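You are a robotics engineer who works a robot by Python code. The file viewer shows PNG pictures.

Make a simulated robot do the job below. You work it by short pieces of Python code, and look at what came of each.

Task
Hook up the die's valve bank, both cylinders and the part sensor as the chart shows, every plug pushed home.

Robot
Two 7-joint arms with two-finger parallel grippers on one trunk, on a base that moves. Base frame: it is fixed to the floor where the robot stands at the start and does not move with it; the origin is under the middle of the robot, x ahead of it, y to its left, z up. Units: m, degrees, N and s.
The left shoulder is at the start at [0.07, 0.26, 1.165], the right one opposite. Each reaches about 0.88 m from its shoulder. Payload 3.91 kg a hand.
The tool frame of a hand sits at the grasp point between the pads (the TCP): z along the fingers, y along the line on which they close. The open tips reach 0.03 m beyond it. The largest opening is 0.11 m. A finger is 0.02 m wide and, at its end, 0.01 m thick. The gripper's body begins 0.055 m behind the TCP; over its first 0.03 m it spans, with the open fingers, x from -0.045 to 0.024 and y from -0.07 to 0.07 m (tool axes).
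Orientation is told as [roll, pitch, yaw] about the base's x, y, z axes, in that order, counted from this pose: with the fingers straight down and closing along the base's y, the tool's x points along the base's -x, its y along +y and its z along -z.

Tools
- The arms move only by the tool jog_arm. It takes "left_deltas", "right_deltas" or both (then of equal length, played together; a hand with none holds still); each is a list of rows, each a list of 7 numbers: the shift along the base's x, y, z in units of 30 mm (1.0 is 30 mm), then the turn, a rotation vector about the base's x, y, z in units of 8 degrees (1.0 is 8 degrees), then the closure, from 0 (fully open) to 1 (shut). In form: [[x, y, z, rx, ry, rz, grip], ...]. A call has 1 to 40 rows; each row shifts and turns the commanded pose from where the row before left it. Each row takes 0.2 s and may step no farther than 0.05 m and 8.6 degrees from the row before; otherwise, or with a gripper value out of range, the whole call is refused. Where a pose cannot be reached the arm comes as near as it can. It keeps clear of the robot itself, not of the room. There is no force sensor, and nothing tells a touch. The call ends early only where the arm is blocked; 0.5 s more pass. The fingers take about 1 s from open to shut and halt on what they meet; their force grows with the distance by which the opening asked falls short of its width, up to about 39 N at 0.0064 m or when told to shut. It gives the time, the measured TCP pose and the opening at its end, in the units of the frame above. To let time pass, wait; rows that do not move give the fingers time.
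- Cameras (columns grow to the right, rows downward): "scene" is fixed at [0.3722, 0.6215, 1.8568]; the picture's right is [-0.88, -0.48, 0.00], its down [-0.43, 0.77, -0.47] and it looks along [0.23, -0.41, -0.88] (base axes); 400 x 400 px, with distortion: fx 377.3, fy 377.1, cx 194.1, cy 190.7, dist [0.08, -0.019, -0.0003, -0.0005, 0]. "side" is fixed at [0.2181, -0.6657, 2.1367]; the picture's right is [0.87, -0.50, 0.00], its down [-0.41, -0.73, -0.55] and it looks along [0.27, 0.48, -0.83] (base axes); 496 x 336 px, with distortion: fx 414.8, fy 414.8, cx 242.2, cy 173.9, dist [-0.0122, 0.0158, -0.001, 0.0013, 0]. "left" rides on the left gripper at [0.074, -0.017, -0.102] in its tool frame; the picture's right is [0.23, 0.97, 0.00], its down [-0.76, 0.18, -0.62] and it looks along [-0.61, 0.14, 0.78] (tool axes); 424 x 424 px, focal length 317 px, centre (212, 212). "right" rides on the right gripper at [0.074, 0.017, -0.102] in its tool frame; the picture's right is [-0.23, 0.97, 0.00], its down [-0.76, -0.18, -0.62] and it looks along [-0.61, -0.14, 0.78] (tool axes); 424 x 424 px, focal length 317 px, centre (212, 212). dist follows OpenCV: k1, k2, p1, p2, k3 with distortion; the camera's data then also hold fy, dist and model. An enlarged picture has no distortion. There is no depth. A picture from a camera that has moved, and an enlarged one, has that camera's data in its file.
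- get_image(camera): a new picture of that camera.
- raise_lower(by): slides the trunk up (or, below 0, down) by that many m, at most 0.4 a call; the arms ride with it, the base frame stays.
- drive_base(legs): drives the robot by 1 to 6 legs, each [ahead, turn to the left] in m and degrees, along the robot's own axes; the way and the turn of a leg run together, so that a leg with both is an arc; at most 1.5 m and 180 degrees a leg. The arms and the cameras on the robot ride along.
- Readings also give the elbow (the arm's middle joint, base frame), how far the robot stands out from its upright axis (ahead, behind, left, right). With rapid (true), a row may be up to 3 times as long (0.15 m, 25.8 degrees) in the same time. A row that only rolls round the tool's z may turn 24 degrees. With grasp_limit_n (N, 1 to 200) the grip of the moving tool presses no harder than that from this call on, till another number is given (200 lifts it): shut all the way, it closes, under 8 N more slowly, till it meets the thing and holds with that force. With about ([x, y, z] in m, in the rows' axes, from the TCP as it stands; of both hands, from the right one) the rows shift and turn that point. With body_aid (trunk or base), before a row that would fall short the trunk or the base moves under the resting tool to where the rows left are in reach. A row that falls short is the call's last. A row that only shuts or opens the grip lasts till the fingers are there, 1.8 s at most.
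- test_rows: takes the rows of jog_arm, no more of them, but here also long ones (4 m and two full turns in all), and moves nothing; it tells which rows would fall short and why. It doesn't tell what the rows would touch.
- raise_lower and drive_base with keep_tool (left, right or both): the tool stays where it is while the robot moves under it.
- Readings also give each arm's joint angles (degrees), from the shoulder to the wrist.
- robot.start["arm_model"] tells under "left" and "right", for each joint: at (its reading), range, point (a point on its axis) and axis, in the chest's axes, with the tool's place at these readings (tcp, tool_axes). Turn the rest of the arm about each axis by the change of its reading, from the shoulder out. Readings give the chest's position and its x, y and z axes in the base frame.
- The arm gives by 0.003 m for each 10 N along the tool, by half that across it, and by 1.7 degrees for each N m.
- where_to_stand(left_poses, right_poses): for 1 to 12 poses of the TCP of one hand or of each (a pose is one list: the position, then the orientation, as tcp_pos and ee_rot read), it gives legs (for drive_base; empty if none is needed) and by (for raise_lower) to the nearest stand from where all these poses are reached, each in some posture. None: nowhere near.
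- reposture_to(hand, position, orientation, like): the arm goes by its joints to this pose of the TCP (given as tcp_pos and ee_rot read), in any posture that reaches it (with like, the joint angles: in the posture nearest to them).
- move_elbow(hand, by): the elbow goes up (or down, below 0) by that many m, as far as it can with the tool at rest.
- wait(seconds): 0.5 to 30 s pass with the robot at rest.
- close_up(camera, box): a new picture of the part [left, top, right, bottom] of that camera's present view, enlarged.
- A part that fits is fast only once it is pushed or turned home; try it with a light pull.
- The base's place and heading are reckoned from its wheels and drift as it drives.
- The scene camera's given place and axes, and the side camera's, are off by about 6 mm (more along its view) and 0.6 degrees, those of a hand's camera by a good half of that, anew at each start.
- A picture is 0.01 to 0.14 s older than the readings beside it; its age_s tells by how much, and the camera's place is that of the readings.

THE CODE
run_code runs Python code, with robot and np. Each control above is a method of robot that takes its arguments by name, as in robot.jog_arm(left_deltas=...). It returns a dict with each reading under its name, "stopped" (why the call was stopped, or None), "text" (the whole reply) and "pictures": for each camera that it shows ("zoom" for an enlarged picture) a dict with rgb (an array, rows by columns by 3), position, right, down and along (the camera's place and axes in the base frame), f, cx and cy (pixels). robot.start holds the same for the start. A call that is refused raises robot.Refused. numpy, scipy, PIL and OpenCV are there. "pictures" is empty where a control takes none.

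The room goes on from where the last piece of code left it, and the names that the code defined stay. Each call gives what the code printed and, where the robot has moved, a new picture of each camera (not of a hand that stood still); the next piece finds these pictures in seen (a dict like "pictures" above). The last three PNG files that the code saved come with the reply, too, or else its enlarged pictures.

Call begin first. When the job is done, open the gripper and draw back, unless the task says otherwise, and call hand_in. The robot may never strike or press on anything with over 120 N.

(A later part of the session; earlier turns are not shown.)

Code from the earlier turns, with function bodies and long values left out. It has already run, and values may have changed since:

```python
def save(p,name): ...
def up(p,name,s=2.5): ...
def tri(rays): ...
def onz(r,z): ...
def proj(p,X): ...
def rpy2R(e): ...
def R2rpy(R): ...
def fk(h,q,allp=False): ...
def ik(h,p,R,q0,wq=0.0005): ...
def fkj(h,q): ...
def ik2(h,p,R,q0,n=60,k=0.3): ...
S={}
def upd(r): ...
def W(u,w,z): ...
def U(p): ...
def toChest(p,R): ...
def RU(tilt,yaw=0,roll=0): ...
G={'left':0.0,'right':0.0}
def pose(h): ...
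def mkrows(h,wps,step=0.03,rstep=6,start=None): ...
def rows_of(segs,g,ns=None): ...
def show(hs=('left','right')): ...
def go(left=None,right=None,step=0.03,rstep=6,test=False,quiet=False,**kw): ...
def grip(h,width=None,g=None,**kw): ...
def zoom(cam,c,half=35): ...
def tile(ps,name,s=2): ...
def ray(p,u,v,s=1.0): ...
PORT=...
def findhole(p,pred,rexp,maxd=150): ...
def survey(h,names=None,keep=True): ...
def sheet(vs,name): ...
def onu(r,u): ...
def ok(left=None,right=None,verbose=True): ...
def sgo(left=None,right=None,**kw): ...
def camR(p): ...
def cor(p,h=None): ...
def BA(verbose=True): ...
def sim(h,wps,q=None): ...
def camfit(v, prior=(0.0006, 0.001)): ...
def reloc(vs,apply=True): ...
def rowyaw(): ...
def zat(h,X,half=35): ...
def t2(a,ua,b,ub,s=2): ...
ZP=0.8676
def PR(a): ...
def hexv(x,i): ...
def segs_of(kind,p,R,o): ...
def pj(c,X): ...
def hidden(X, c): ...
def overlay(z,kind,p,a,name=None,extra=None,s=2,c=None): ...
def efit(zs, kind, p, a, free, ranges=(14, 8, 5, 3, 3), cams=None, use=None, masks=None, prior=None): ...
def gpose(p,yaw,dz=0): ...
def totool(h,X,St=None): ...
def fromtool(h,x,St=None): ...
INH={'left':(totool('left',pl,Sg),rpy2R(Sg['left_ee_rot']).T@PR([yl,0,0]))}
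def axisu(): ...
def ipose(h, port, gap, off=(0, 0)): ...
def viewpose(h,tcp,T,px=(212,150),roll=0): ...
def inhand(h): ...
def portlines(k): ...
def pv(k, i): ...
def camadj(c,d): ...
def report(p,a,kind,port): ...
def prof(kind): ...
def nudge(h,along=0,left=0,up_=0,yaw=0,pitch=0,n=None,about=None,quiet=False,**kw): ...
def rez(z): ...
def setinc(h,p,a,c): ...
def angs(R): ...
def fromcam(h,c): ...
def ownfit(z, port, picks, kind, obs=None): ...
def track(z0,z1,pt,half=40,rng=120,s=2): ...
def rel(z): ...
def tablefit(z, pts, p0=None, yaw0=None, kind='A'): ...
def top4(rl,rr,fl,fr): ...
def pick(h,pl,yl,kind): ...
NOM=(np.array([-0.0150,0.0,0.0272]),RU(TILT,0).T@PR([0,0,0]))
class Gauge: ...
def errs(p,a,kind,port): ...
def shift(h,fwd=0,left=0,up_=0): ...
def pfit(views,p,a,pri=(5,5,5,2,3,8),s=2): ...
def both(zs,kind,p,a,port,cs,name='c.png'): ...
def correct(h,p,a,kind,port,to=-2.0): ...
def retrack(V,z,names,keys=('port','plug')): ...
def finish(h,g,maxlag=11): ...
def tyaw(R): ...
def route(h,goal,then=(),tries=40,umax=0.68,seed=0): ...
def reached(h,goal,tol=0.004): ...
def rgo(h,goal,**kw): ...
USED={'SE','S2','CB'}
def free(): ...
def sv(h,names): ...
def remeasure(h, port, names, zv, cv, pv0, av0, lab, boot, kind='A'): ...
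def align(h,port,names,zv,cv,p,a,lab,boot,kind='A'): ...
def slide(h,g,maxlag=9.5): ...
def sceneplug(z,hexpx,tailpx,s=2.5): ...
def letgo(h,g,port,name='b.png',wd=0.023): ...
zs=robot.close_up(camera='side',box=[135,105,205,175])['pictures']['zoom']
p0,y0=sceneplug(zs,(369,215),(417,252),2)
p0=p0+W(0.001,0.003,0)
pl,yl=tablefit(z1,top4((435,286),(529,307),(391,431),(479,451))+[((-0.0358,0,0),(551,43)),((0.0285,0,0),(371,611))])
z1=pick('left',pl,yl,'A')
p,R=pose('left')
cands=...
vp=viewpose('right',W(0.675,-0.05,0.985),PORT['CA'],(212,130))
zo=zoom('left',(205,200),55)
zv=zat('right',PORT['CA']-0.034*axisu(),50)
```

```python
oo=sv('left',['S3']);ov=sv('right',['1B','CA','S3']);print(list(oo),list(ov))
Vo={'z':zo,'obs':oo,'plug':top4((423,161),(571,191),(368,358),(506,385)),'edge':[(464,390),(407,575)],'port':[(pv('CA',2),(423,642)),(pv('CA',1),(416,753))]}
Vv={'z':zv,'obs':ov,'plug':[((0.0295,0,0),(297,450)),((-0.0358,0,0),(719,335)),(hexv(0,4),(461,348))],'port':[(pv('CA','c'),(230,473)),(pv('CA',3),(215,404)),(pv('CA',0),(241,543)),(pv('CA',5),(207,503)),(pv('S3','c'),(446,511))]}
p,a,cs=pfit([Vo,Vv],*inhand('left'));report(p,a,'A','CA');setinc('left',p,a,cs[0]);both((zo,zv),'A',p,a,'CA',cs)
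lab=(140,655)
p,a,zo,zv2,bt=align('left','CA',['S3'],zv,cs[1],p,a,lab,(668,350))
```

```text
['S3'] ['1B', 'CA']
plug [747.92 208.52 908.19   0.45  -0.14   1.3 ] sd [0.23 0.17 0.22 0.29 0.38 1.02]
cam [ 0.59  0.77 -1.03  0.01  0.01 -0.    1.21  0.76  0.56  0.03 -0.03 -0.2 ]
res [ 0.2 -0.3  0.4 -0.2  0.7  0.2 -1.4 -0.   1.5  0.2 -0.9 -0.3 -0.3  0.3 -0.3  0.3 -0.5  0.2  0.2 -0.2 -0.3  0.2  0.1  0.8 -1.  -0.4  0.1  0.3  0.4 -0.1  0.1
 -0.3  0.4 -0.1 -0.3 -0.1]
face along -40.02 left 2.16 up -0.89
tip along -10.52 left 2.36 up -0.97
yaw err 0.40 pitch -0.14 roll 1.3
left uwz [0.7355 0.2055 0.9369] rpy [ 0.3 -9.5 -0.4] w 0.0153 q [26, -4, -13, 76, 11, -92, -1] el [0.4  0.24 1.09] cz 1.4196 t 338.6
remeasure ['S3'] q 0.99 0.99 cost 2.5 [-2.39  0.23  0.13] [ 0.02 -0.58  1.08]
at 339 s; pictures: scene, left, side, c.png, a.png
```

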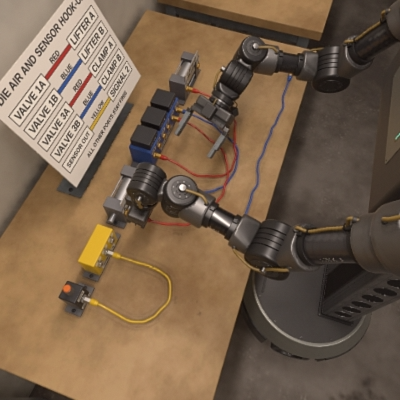

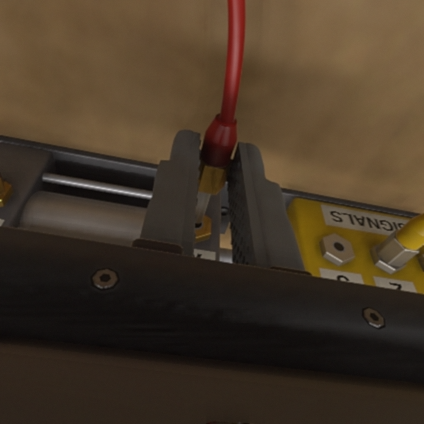

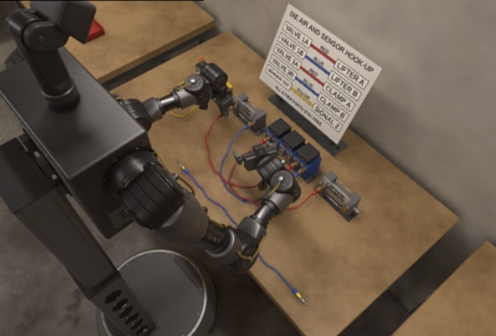

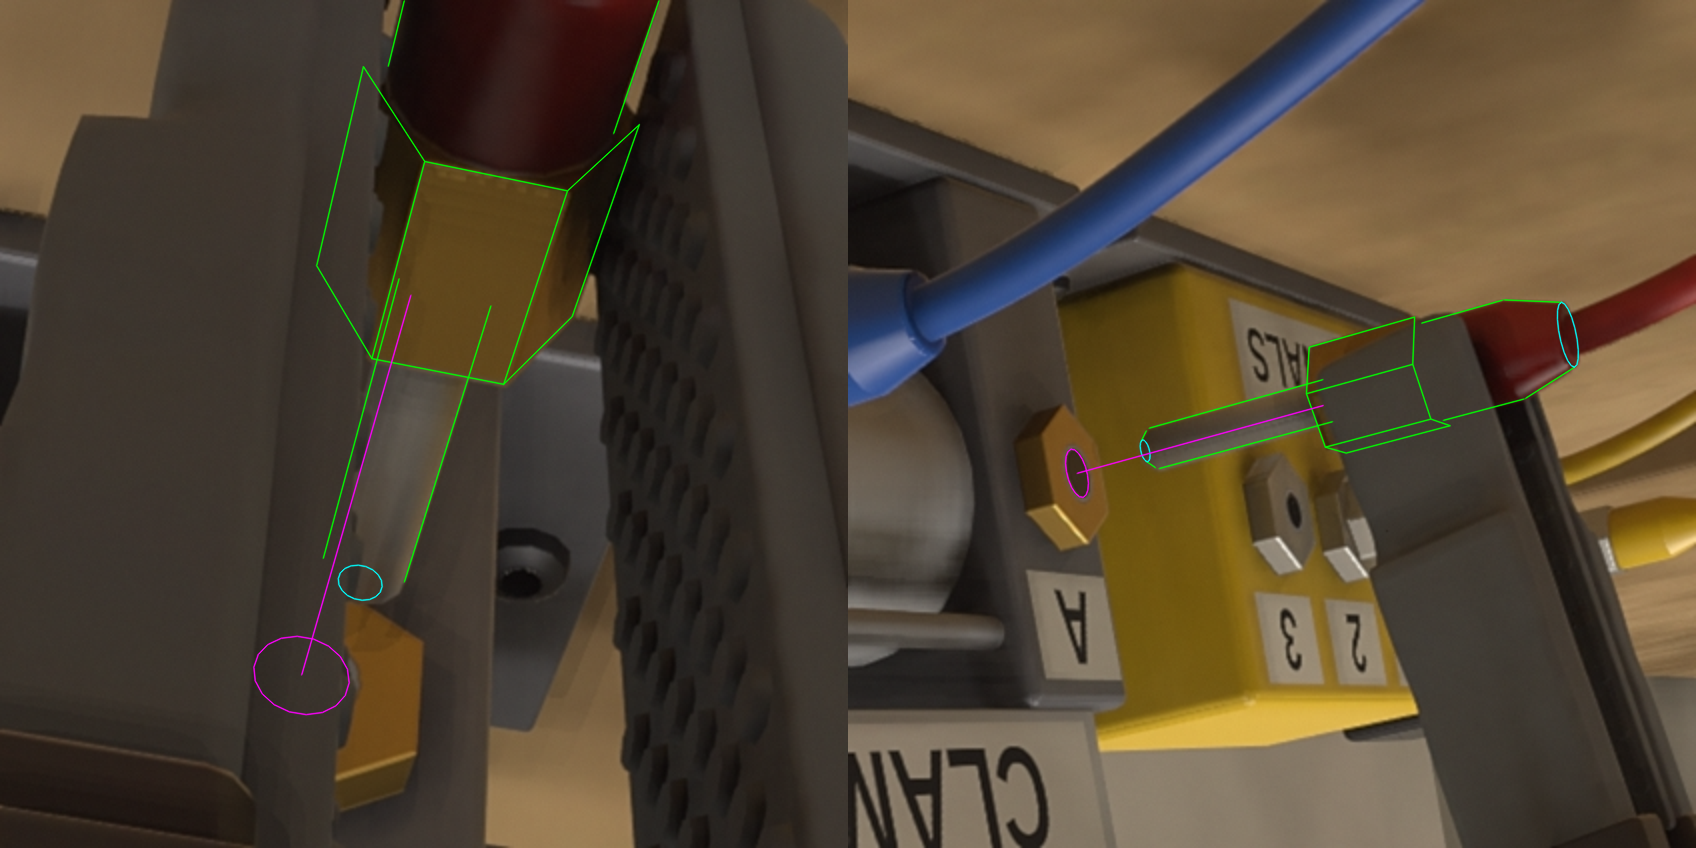

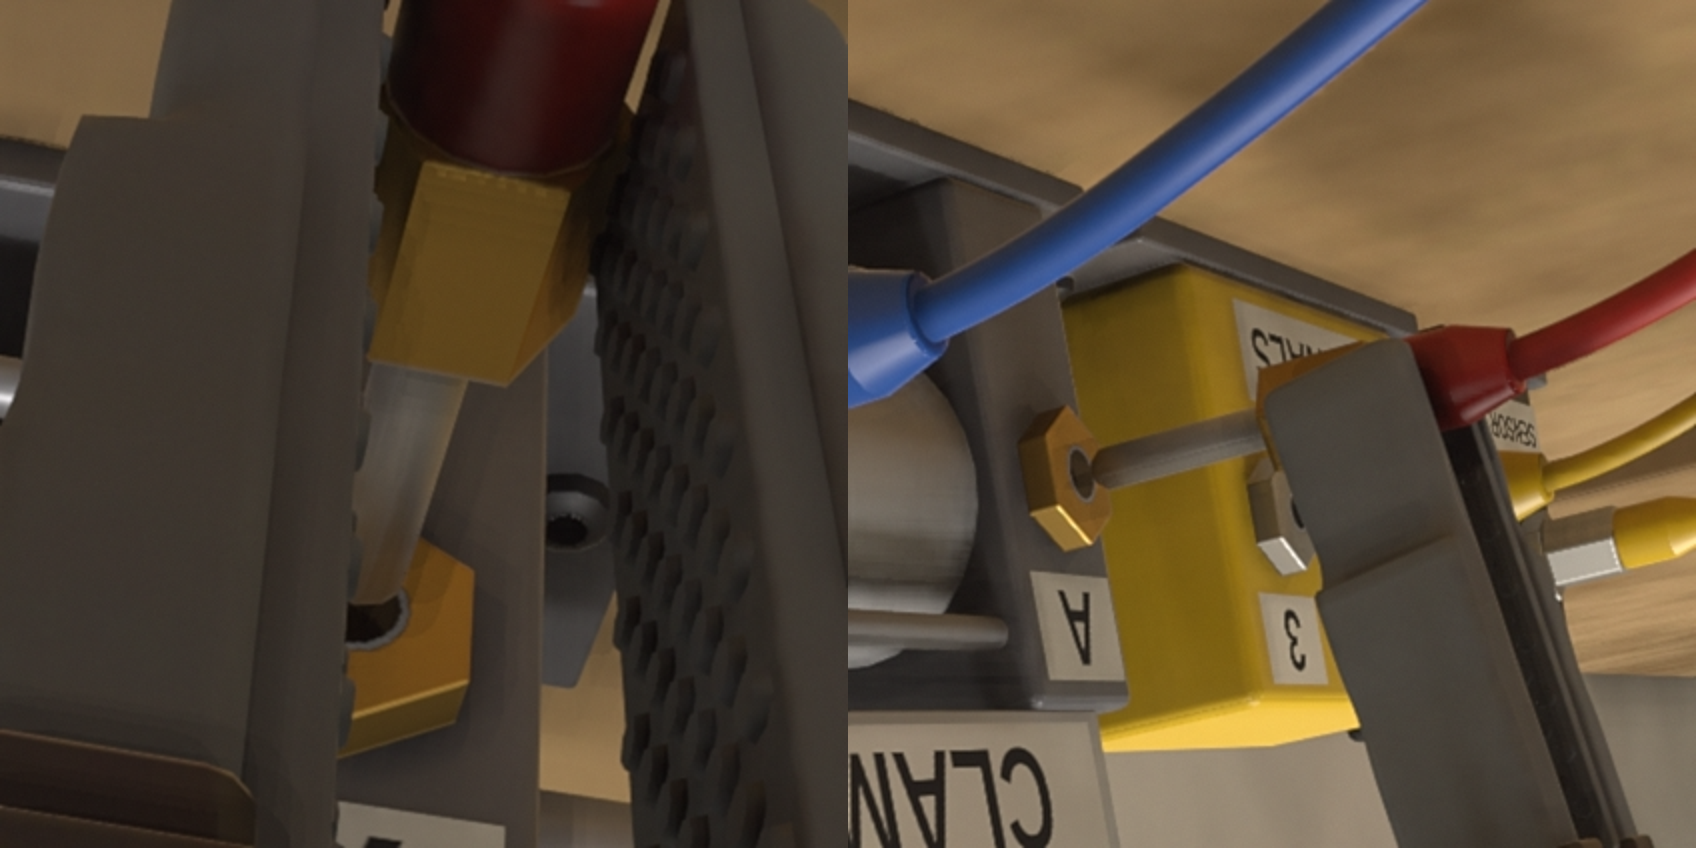

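```python
g=Gauge(zv2,cs[1],p,a,'CA',lab,bt);slide('left',g)
tile([rez(zo),g.z],'a.png')
if g.gap<0.9 and letgo('left',g,'CA',wd=0.026):
    USED.add('CA')
```

```text
cmd 5.0 gap 27.34 lag 0.4 dz 0.13 flex 1.1 q 0.99 0.99
cmd 10.0 gap 22.28 lag 0.4 dz -0.33 flex 0.9 q 0.99 0.99
cmd 15.0 gap 18.99 lag 2.1 dz 0.06 flex -1.3 q 0.99 0.97
cmd 20.0 gap 12.95 lag 1.1 dz -0.01 flex -2.3 q 0.99 0.96
cmd 25.0 gap 10.78 lag 3.9 dz 0.34 flex -9.5 q 0.99 0.94
cmd 30.0 gap 6.16 lag 4.3 dz 0.18 flex -7.0 q 0.99 0.92
cmd 35.0 gap 1.55 lag 4.7 dz 0.17 flex -9.0 q 0.98 0.90
cmd 37.5 gap -0.05 lag 5.6 dz 0.12 flex -10.4 q 0.99 0.89
cmd 40.0 gap -0.07 lag 8.0 dz 0.21 flex -15.7 q 0.98 0.88
cmd 42.5 gap -0.18 lag 10.4 dz 0.21 flex -20.0 q 0.98 0.88
cmd 29.6 gap 0.10 lag -2.2 dz -0.69 flex 8.3 q 0.98 0.92
cmd 34.6 gap 0.03 lag 2.7 dz -0.35 flex -5.9 q 0.98 0.89
cmd 31.9 gap 0.09 lag 0.1 dz -0.51 flex -1.1 q 0.98 0.90
left width 0.0262
left uwz [0.748  0.2055 0.978 ] rpy [ -0.1 -19.8  -0.3] w 0.0262 q [24, -2, -14, 86, 12, -90, -1] el [0.38 0.25 1.09] cz 1.4191 t 350.5
at 350 s; pictures: scene, left, side, a.png, b.png
```

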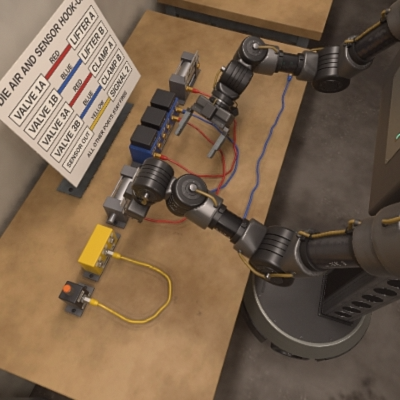

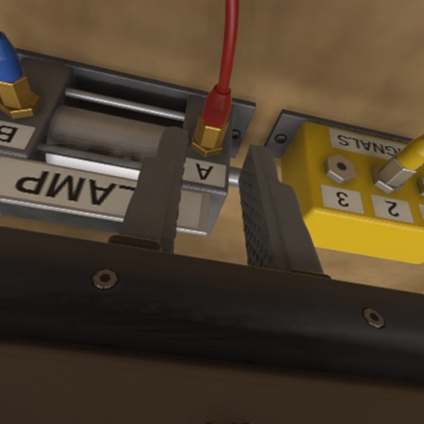

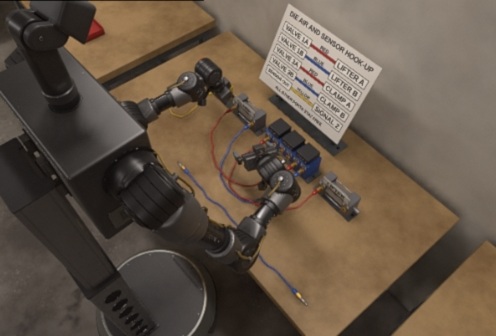

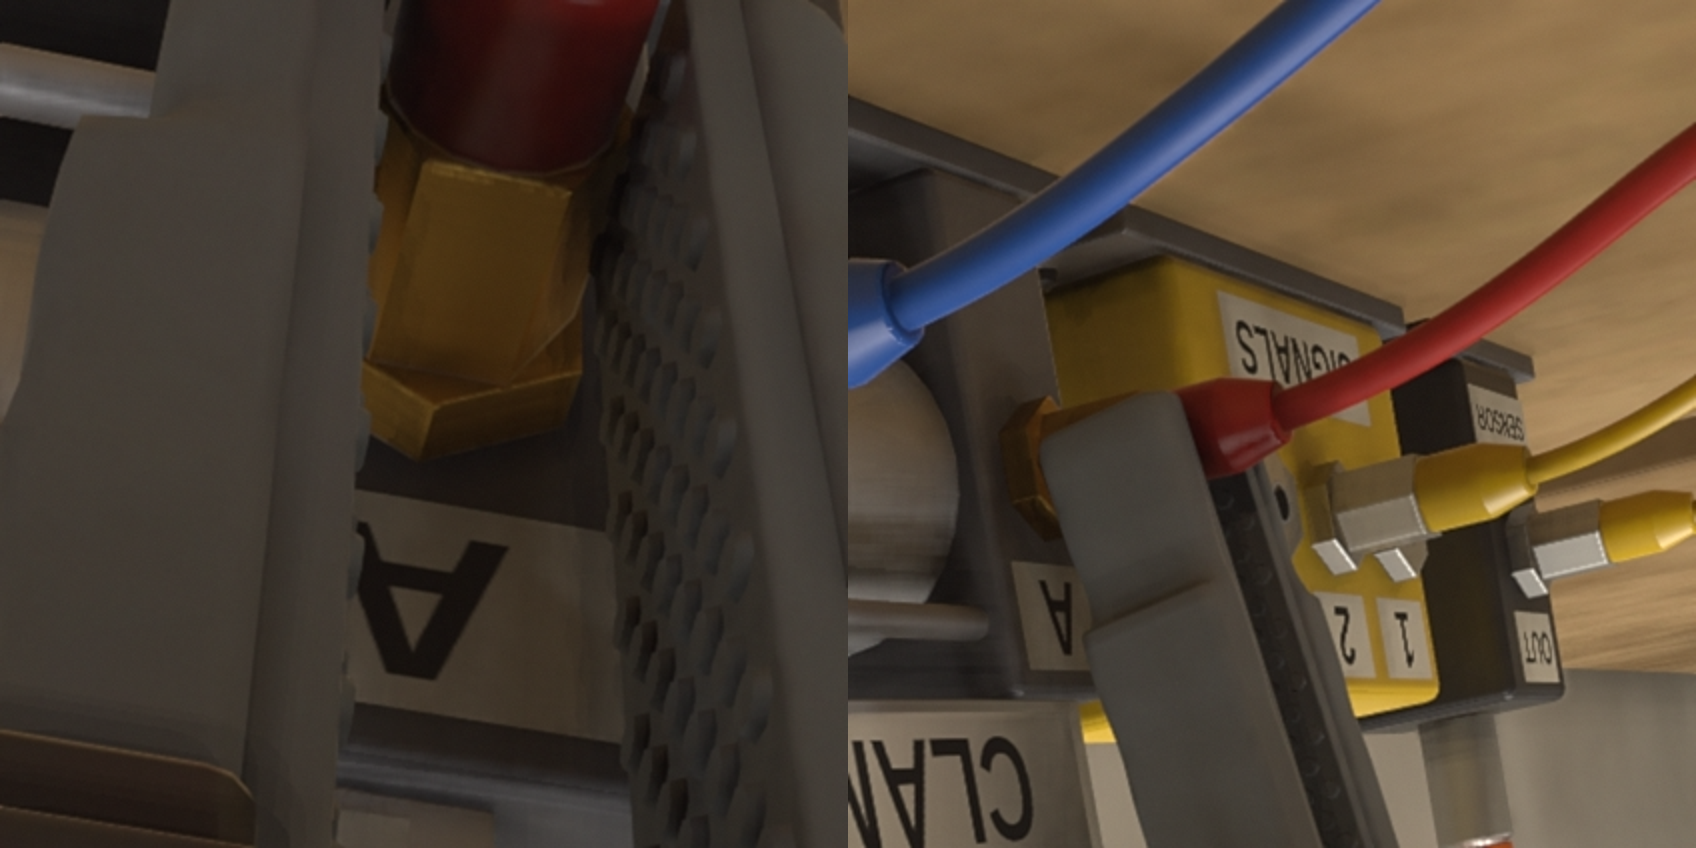

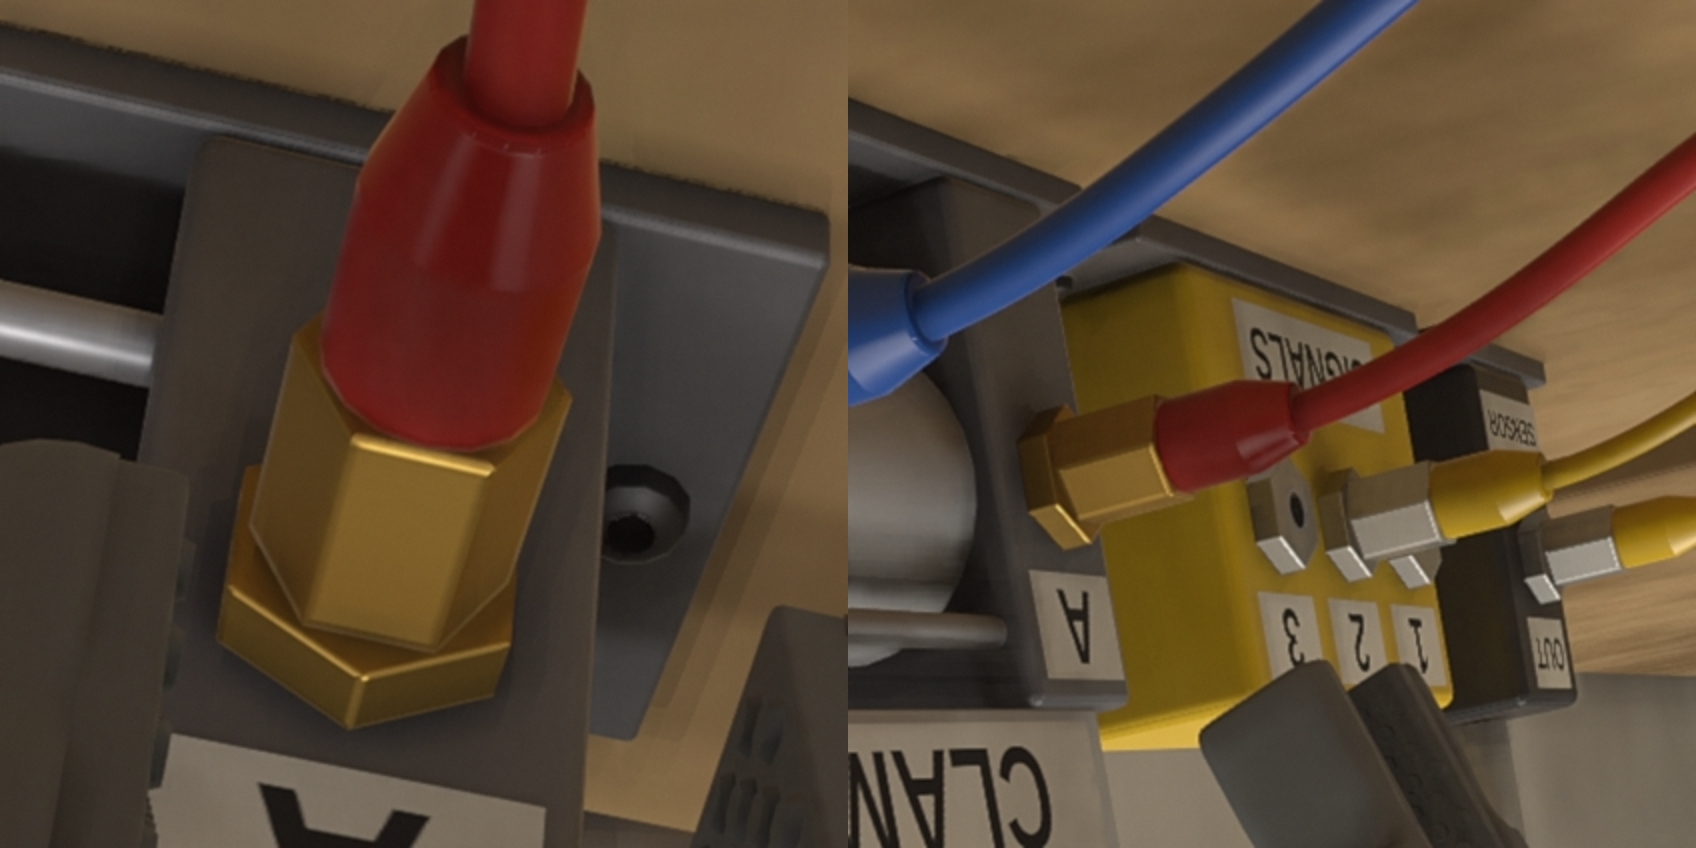

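```python
rgo('right',(W(0.64,-0.28,1.0),RU(55,50)))
rgo('left',(W(0.68,0.28,0.99),RU(30,10)))
zc=robot.close_up(camera='scene',box=[170,60,350,240])['pictures']['zoom'];up(zc,'c.png',2.5)
p0=W(0.480,0.131,ZP);y0=95
wp=route('left',gpose(p0,y0,0.028),then=[gpose(p0,y0,0)],tries=12)
```

```text
route 0 [([0.67, -0.11, 0.99], [56.0, 66.0]), ([0.66, -0.17, 0.99], [56.0, 60.0]), ([0.65, -0.22, 1.0], [55.0, 55.0]), ([0.64, -0.28, 1.0], [55.0, 50.0])]
right uwz [ 0.6408 -0.2795  1.0004] rpy [  0.7 -55.   49.8] w 0.1101 q [0, 31, 10, 104, -68, -16, 34] el [ 0.28 -0.45  1.09] cz 1.4193 t 352.6
route 0 [([0.68, 0.22, 0.98], [22.0, 2.0]), ([0.68, 0.24, 0.98], [25.0, 5.0]), ([0.68, 0.26, 0.99], [27.0, 7.0]), ([0.68, 0.28, 0.99], [30.0, 10.0])]
left uwz [0.6791 0.2815 0.9907] rpy [ -0.  -30.3   9.8] w 0.0262 q [10, 8, -15, 107, 17, -86, 6] el [0.3  0.32 1.06] cz 1.4193 t 354.3
route 3 [([0.63, 0.2, 0.97], [17.0, 29.0]), ([0.57, 0.21, 0.96], [14.0, 52.0]), ([0.54, 0.16, 0.95], [12.0, 70.0]), ([0.48, 0.11, 0.92], [10.0, 95.0])]
at 354 s; pictures: scene, right, left, side, c.png
```

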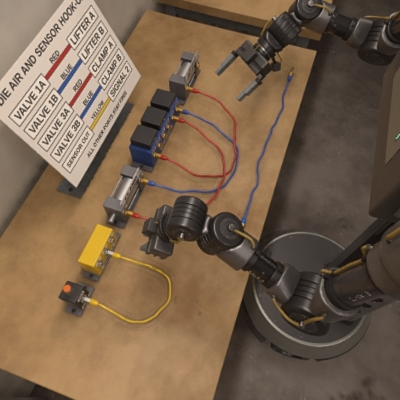

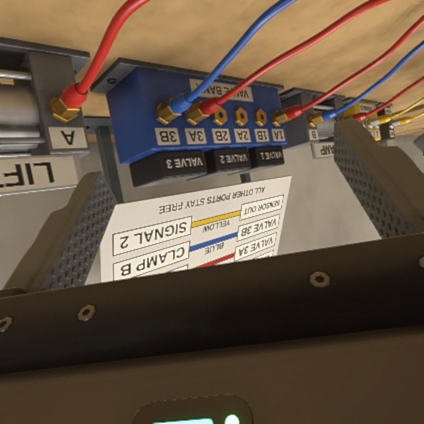

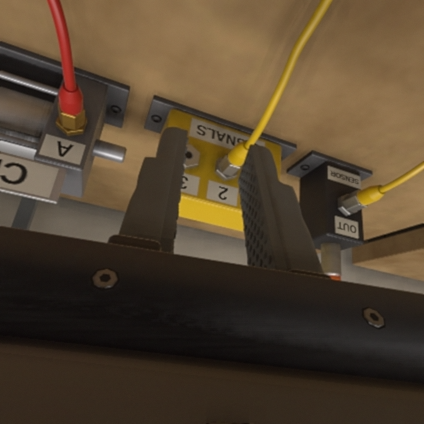

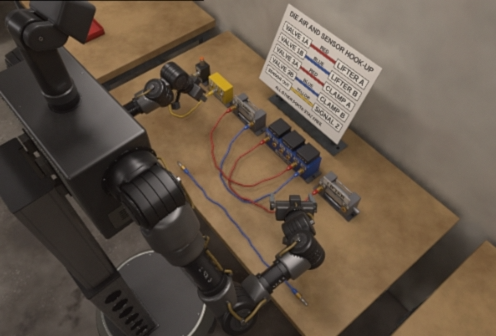

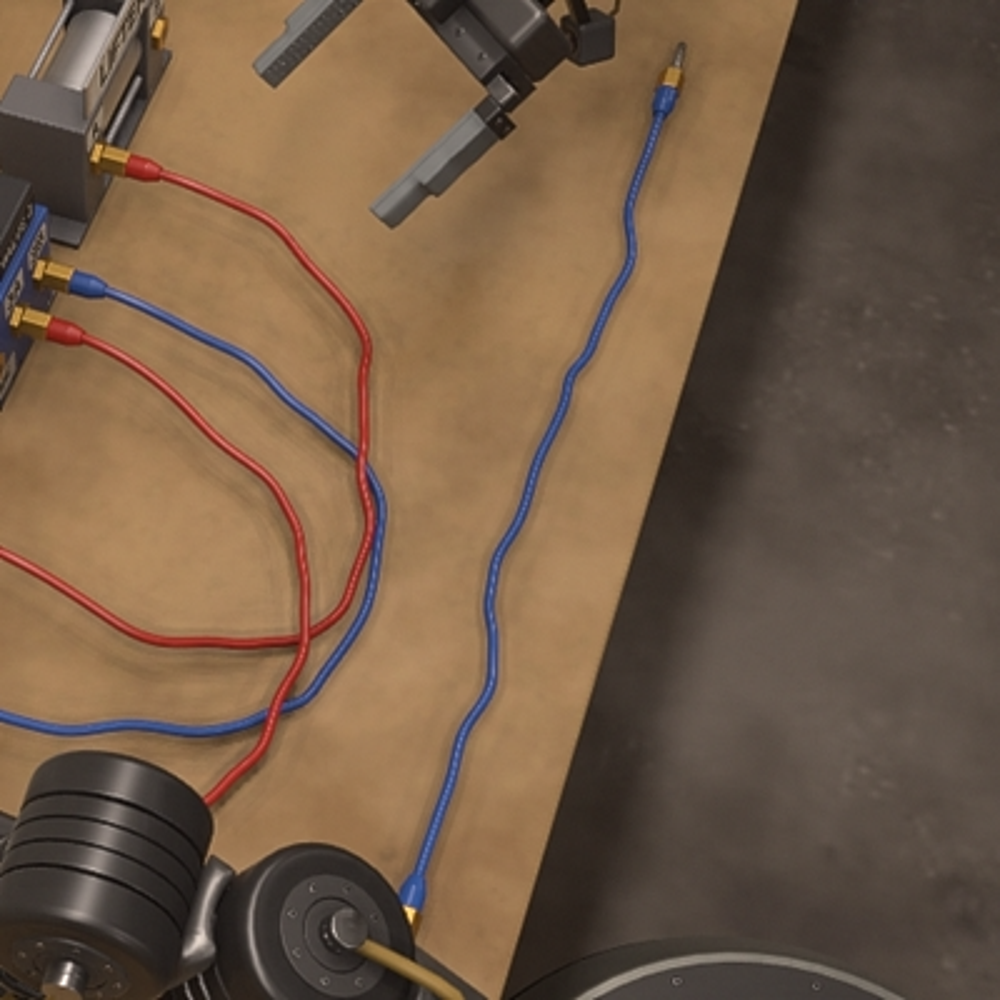

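```python
G['left']=1-0.032/0.11
go(wp);reached('left',wp[-1])
z1=zat('left',p0,75);up(z1,'a.png',2)
```

```text
left uwz [0.4815 0.11   0.9201] rpy [ 0.  -9.9 95.2] w 0.0327 q [10, 10, -56, 108, 21, -115, 127] el [0.29 0.31 1.05] cz 1.4187 t 358.2
at 358 s; pictures: scene, left, side, a.png
```

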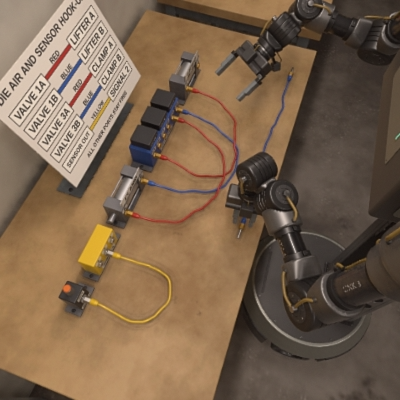

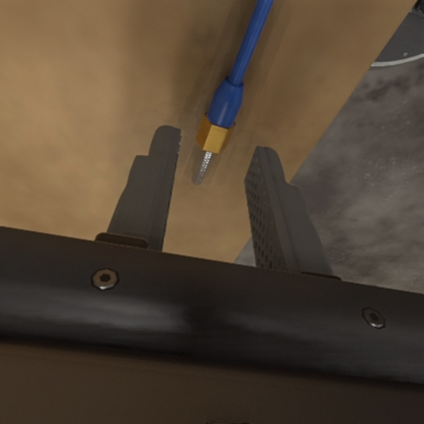

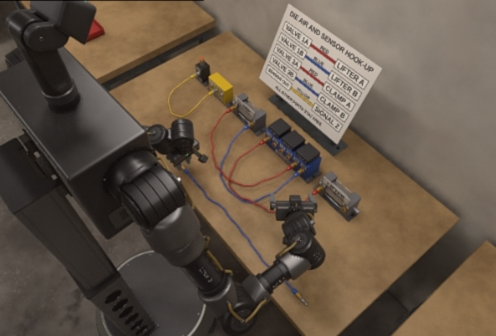

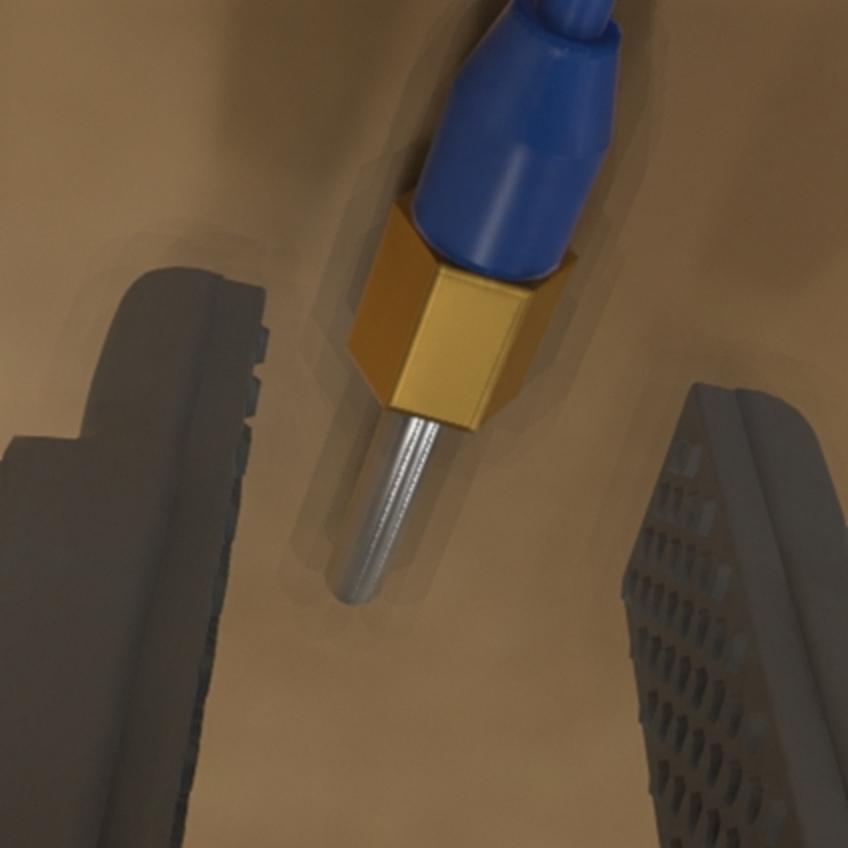

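```python
pl,yl=tablefit(z1,top4((441,263),(535,288),(385,407),(475,432))+[((-0.0358,0,0),(570,17)),((0.0285,0,0),(355,586))])
ZG=0.8922
z1=pick('left',pl,yl,'A')
p,R=pose('left')
cands=[[(p+W(0.003,0,0.025),R),(W(0.54,0.10,0.935),RU(10,85,-14)),(W(0.62,0.08,0.955),RU(15,55,-12))],
[(p+W(0.003,0,0.025),R),(W(0.54,0.10,0.93),RU(10,80)),(W(0.62,0.08,0.945),RU(12,55))]]
print([ok(c_) for c_ in cands])
```

```text
plug [480.9 125.2  90.8] res [-0.3 -1.9 -0.6  0.7  2.2  2.5 -0.2  1.5  0.5 -3.  -1.8  2.1]
left uwz [0.4817 0.1059 0.8905] rpy [ 0.  -9.9 91. ] w 0.0327 q [9, 9, -56, 103, 20, -110, 123] el [0.28 0.3  1.05] cz 1.4187 t 360.0
[True, True]
at 360 s; pictures: scene, left, side, a.png
```

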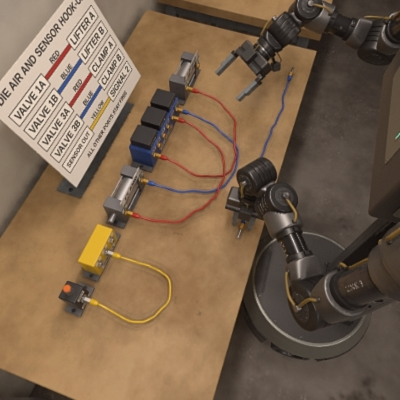

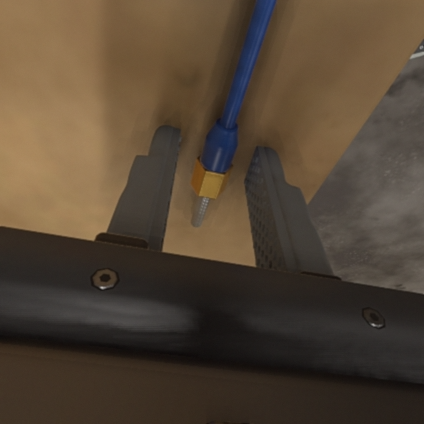

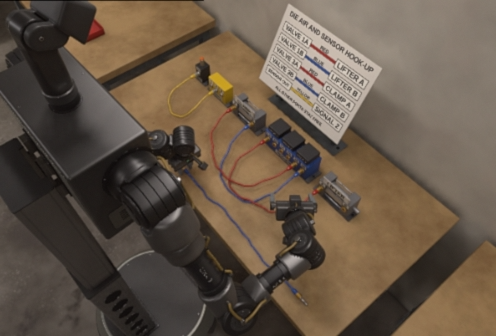

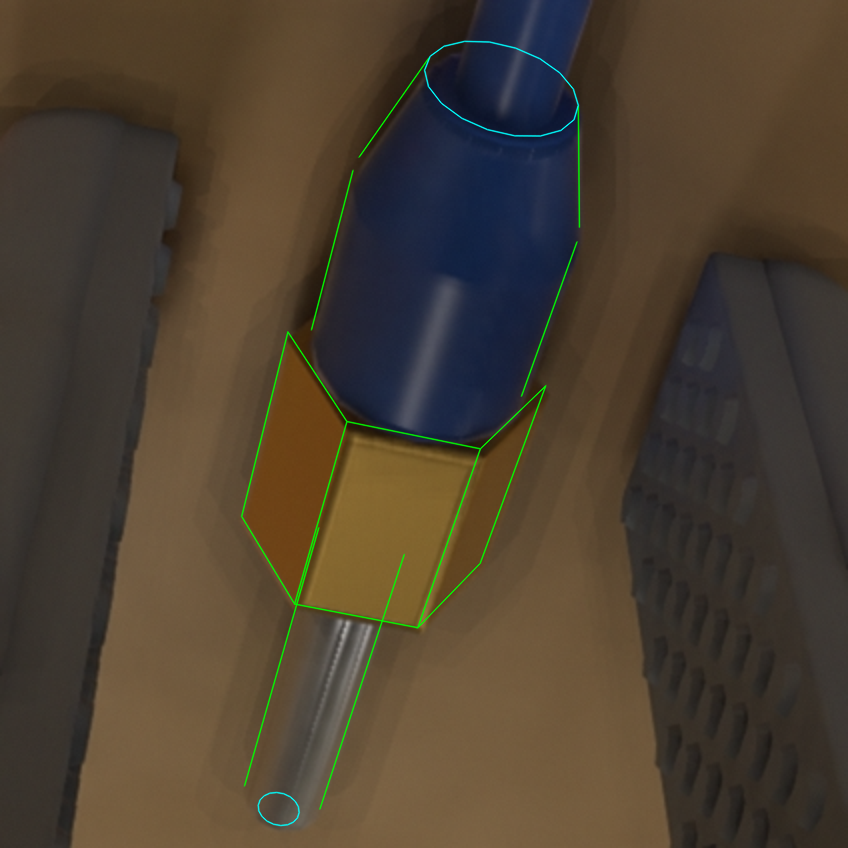

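```python
shift('left',up_=0.4)
grip('left',g=1.0);INH['left']=(np.array([-0.0165,0.0,0.0275]),NOM[1])
go(cands[0],step=0.02)
r=upd(robot.drive_base(legs=[[0,-16]],keep_tool='left'));show();print(S['robot x, y, heading'])
vs=[survey('left',free(),keep=False),survey('right',free(),keep=False)];print([list(v['obs']) for v in vs]);reloc(vs);print(rowyaw())
wp=[(W(0.67,0.02,0.96),RU(16,30)),(W(0.70,-0.028,0.955),RU(14,5)),ipose('left','1B',0.055)]
print(ok(wp+[ipose('left','1B',-0.01)]))
```

```text
left uwz [0.4815 0.1059 0.8904] rpy [ 0.  -9.9 91. ] w 0.0327 q [9, 9, -56, 103, 20, -110, 123] el [0.28 0.3  1.05] cz 1.4187 t 360.3
left width 0.0154
left uwz [0.6186 0.0776 0.9541] rpy [-12.1 -15.2  55.1] w 0.0154 q [19, 5, -49, 99, 5, -98, 94] el [0.35 0.28 1.07] cz 1.4187 t 363.8
left uwz [0.6195 0.0803 0.9541] rpy [-12.2 -15.1  55.2] w 0.0154 q [10, 17, -40, 112, 8, -102, 99] el [0.38 0.31 1.06] cz 1.4194 t 366.9
right uwz [ 0.5457 -0.402   0.9992] rpy [  0.5 -55.   33.7] w 0.1101 q [0, 31, 10, 104, -68, -16, 34] el [ 0.14 -0.47  1.1 ] cz 1.4194 t 366.9
[0.1461, 0.0223, -3.4]
[[], ['LB']]
reloc mm [-0.648  1.614] deg -0.06244521907305582 cost 0.01671436099339378
-0.009825208070496541
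True
at 367 s; pictures: scene, right, left, side, 1038_zoom.png
```

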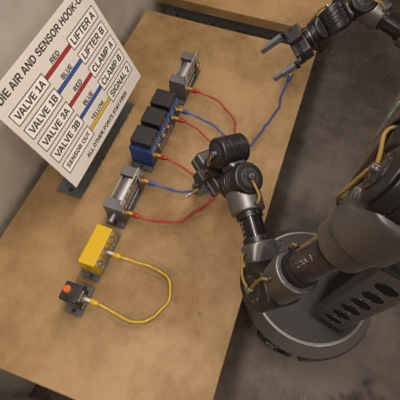

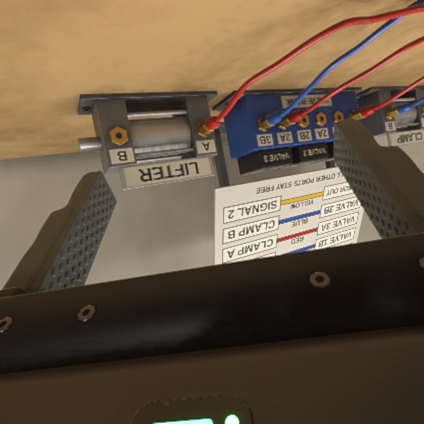

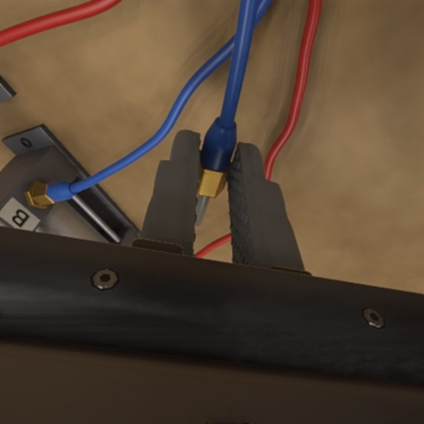

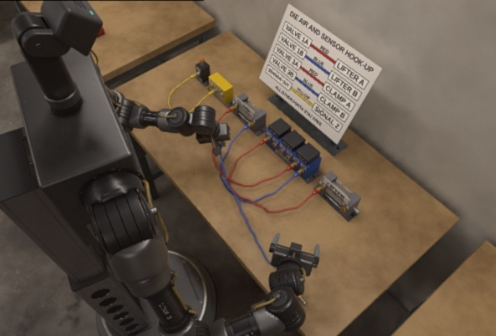

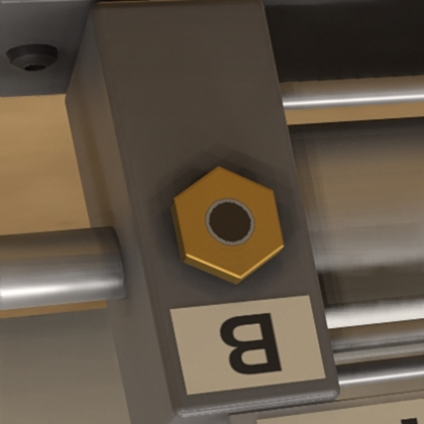

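```python
go(wp,step=0.02);go([ipose('left','1B',0.042)],step=0.012)
vp=viewpose('right',W(0.675,-0.28,0.99),PORT['1B'],(212,130));rgo('right',vp)
vs=[survey('left',free(),keep=False),survey('right',free(),keep=False)];print([list(v['obs']) for v in vs]);reloc(vs);print(rowyaw())
zo=zoom('left',(205,200),55);zv=zat('right',PORT['1B']-0.034*axisu(),50);up(zo,'a.png',2);up(zv,'b.png',2)
```

```text
left uwz [ 0.7093 -0.0307  0.9319] rpy [  0.2 -10.1   0.2] w 0.0154 q [23, -4, -23, 80, -11, -94, 47] el [0.43 0.16 1.08] cz 1.4194 t 369.8
left uwz [ 0.7241 -0.0295  0.9342] rpy [  0.2 -10.1   0.3] w 0.0154 q [25, -4, -22, 77, -11, -94, 46] el [0.45 0.16 1.09] cz 1.4194 t 370.5
route 0 [([0.58, -0.37, 1.0], [55.0, 43.0]), ([0.61, -0.34, 0.99], [55.0, 52.0]), ([0.64, -0.31, 0.99], [55.0, 61.0]), ([0.68, -0.28, 0.99], [55.0, 70.0])]
right uwz [ 0.677  -0.2795  0.9904] rpy [ -0.2 -55.2  70.4] w 0.1101 q [41, 26, -34, 62, -72, 3, 13] el [ 0.37 -0.47  1.17] cz 1.4193 t 372.6
[['2B', '2A'], ['2B', '2A', '1B']]
reloc mm [-0.1405 -0.0319] deg 0.49896410595304874 cost 5.5151771259897995
0.48913889788255205
at 373 s; pictures: scene, right, left, side, a.png, b.png
```

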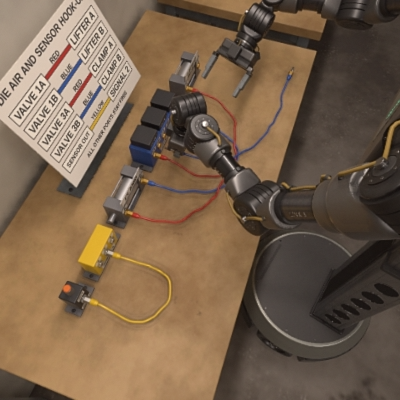

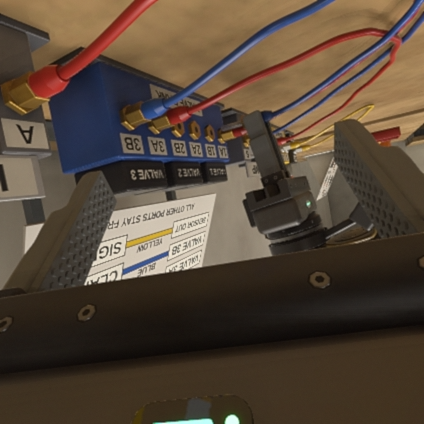

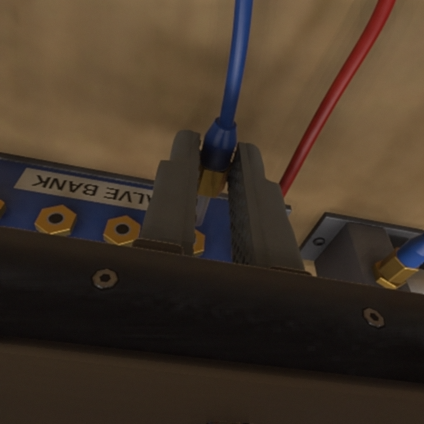

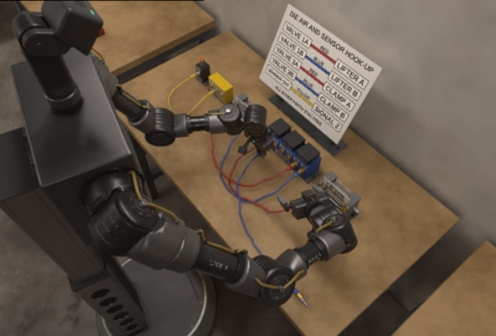

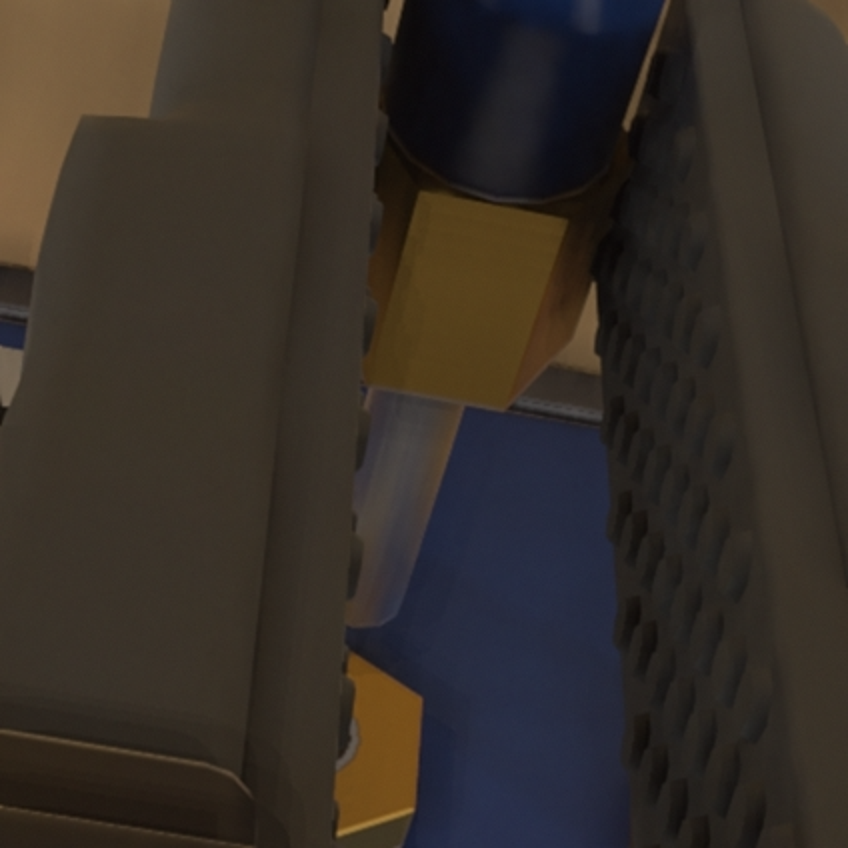

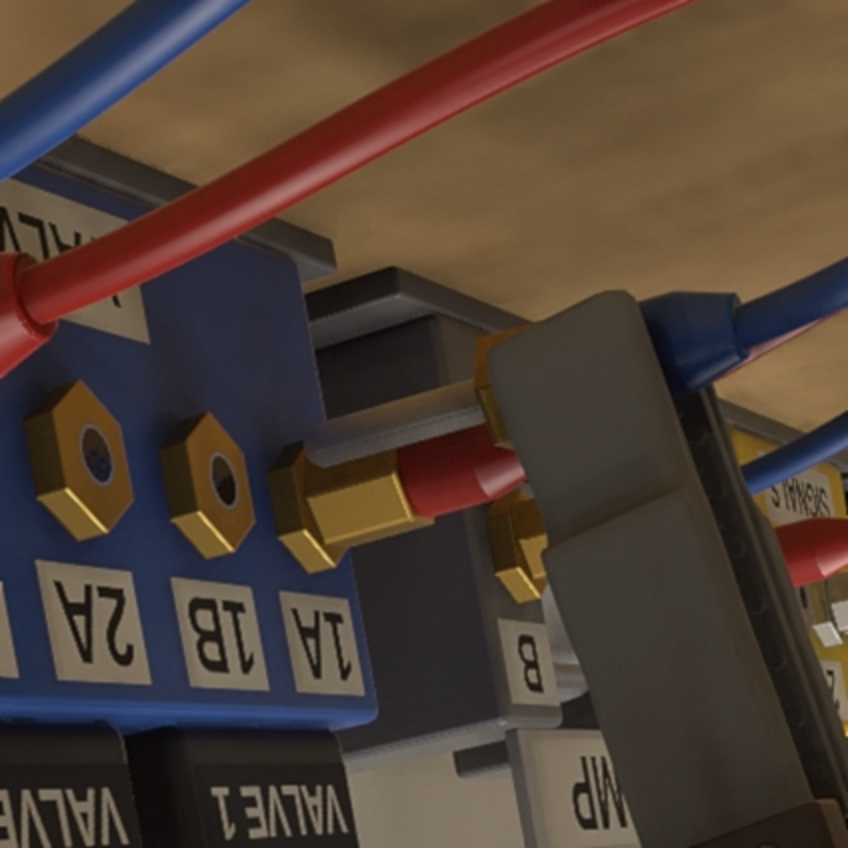

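```python
oo=vs[0]['obs'];ov=vs[1]['obs']
Vo={'z':zo,'obs':oo,'plug':top4((419,190),(569,220),(364,385),(506,411)),'edge':[(461,416),(402,600)],'port':[(pv('1B',2),(423,698)),(pv('1B',1),(415,810))]}
Vv={'z':zv,'obs':ov,'plug':[((0.0295,0,0),(306,447)),((-0.0358,0,0),(740,327)),(hexv(0,4),(477,339))],'port':[(pv('1B','c'),(224,481)),(pv('1B',3),(208,411)),(pv('1B',0),(235,551)),(pv('1B',5),(198,511))]}
p,a,cs=pfit([Vo,Vv],*inhand('left'));report(p,a,'A','1B');setinc('left',p,a,cs[0]);both((zo,zv),'A',p,a,'1B',cs)
lab=(95,622)
p,a,zo,zv2,bt=align('left','1B',['2B','2A'],zv,cs[1],p,a,lab,(685,345))
```

```text
plug [744.29 -28.78 907.63   0.02  -0.59   0.76] sd [0.22 0.16 0.22 0.3  0.38 1.05]
cam [-1.1   0.19 -0.72 -0.03  0.01  0.03  1.02 -0.04  0.17  0.01  0.   -0.05]
res [ 0.2 -0.3  0.3 -0.3  1.4 -0.  -1.3 -0.1  1.9 -0.1 -2.  -0.1 -0.   0.1 -0.4  0.3  0.   0.3 -0.4 -0.1  0.7 -0.1 -0.2  0.1  1.1  0.1  0.8 -0.2 -0.4  0.4 -0.5
  0.7 -0.3  0.1 -0.5 -0.1 -0.5 -0.7]
face along -43.27 left 1.81 up -1.39
tip along -13.78 left 1.57 up -1.69
yaw err -0.47 pitch -0.59 roll 0.8
left uwz [ 0.7364 -0.0315  0.9349] rpy [ -0.3 -10.2   0.4] w 0.0154 q [26, -5, -21, 75, -11, -92, 46] el [0.45 0.16 1.1 ] cz 1.4197 t 373.6
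remeasure ['2B', '2A'] q 0.99 0.99 cost 0.8 [-2.6  -0.71  0.47] [0.03 0.07 0.61]
remeasure ['2B', '2A'] q 0.98 0.99 cost 2.0 [-2.85 -0.13  0.31] [ 0.03 -0.04  0.52]
at 374 s; pictures: scene, left, side, c.png, a.png
```

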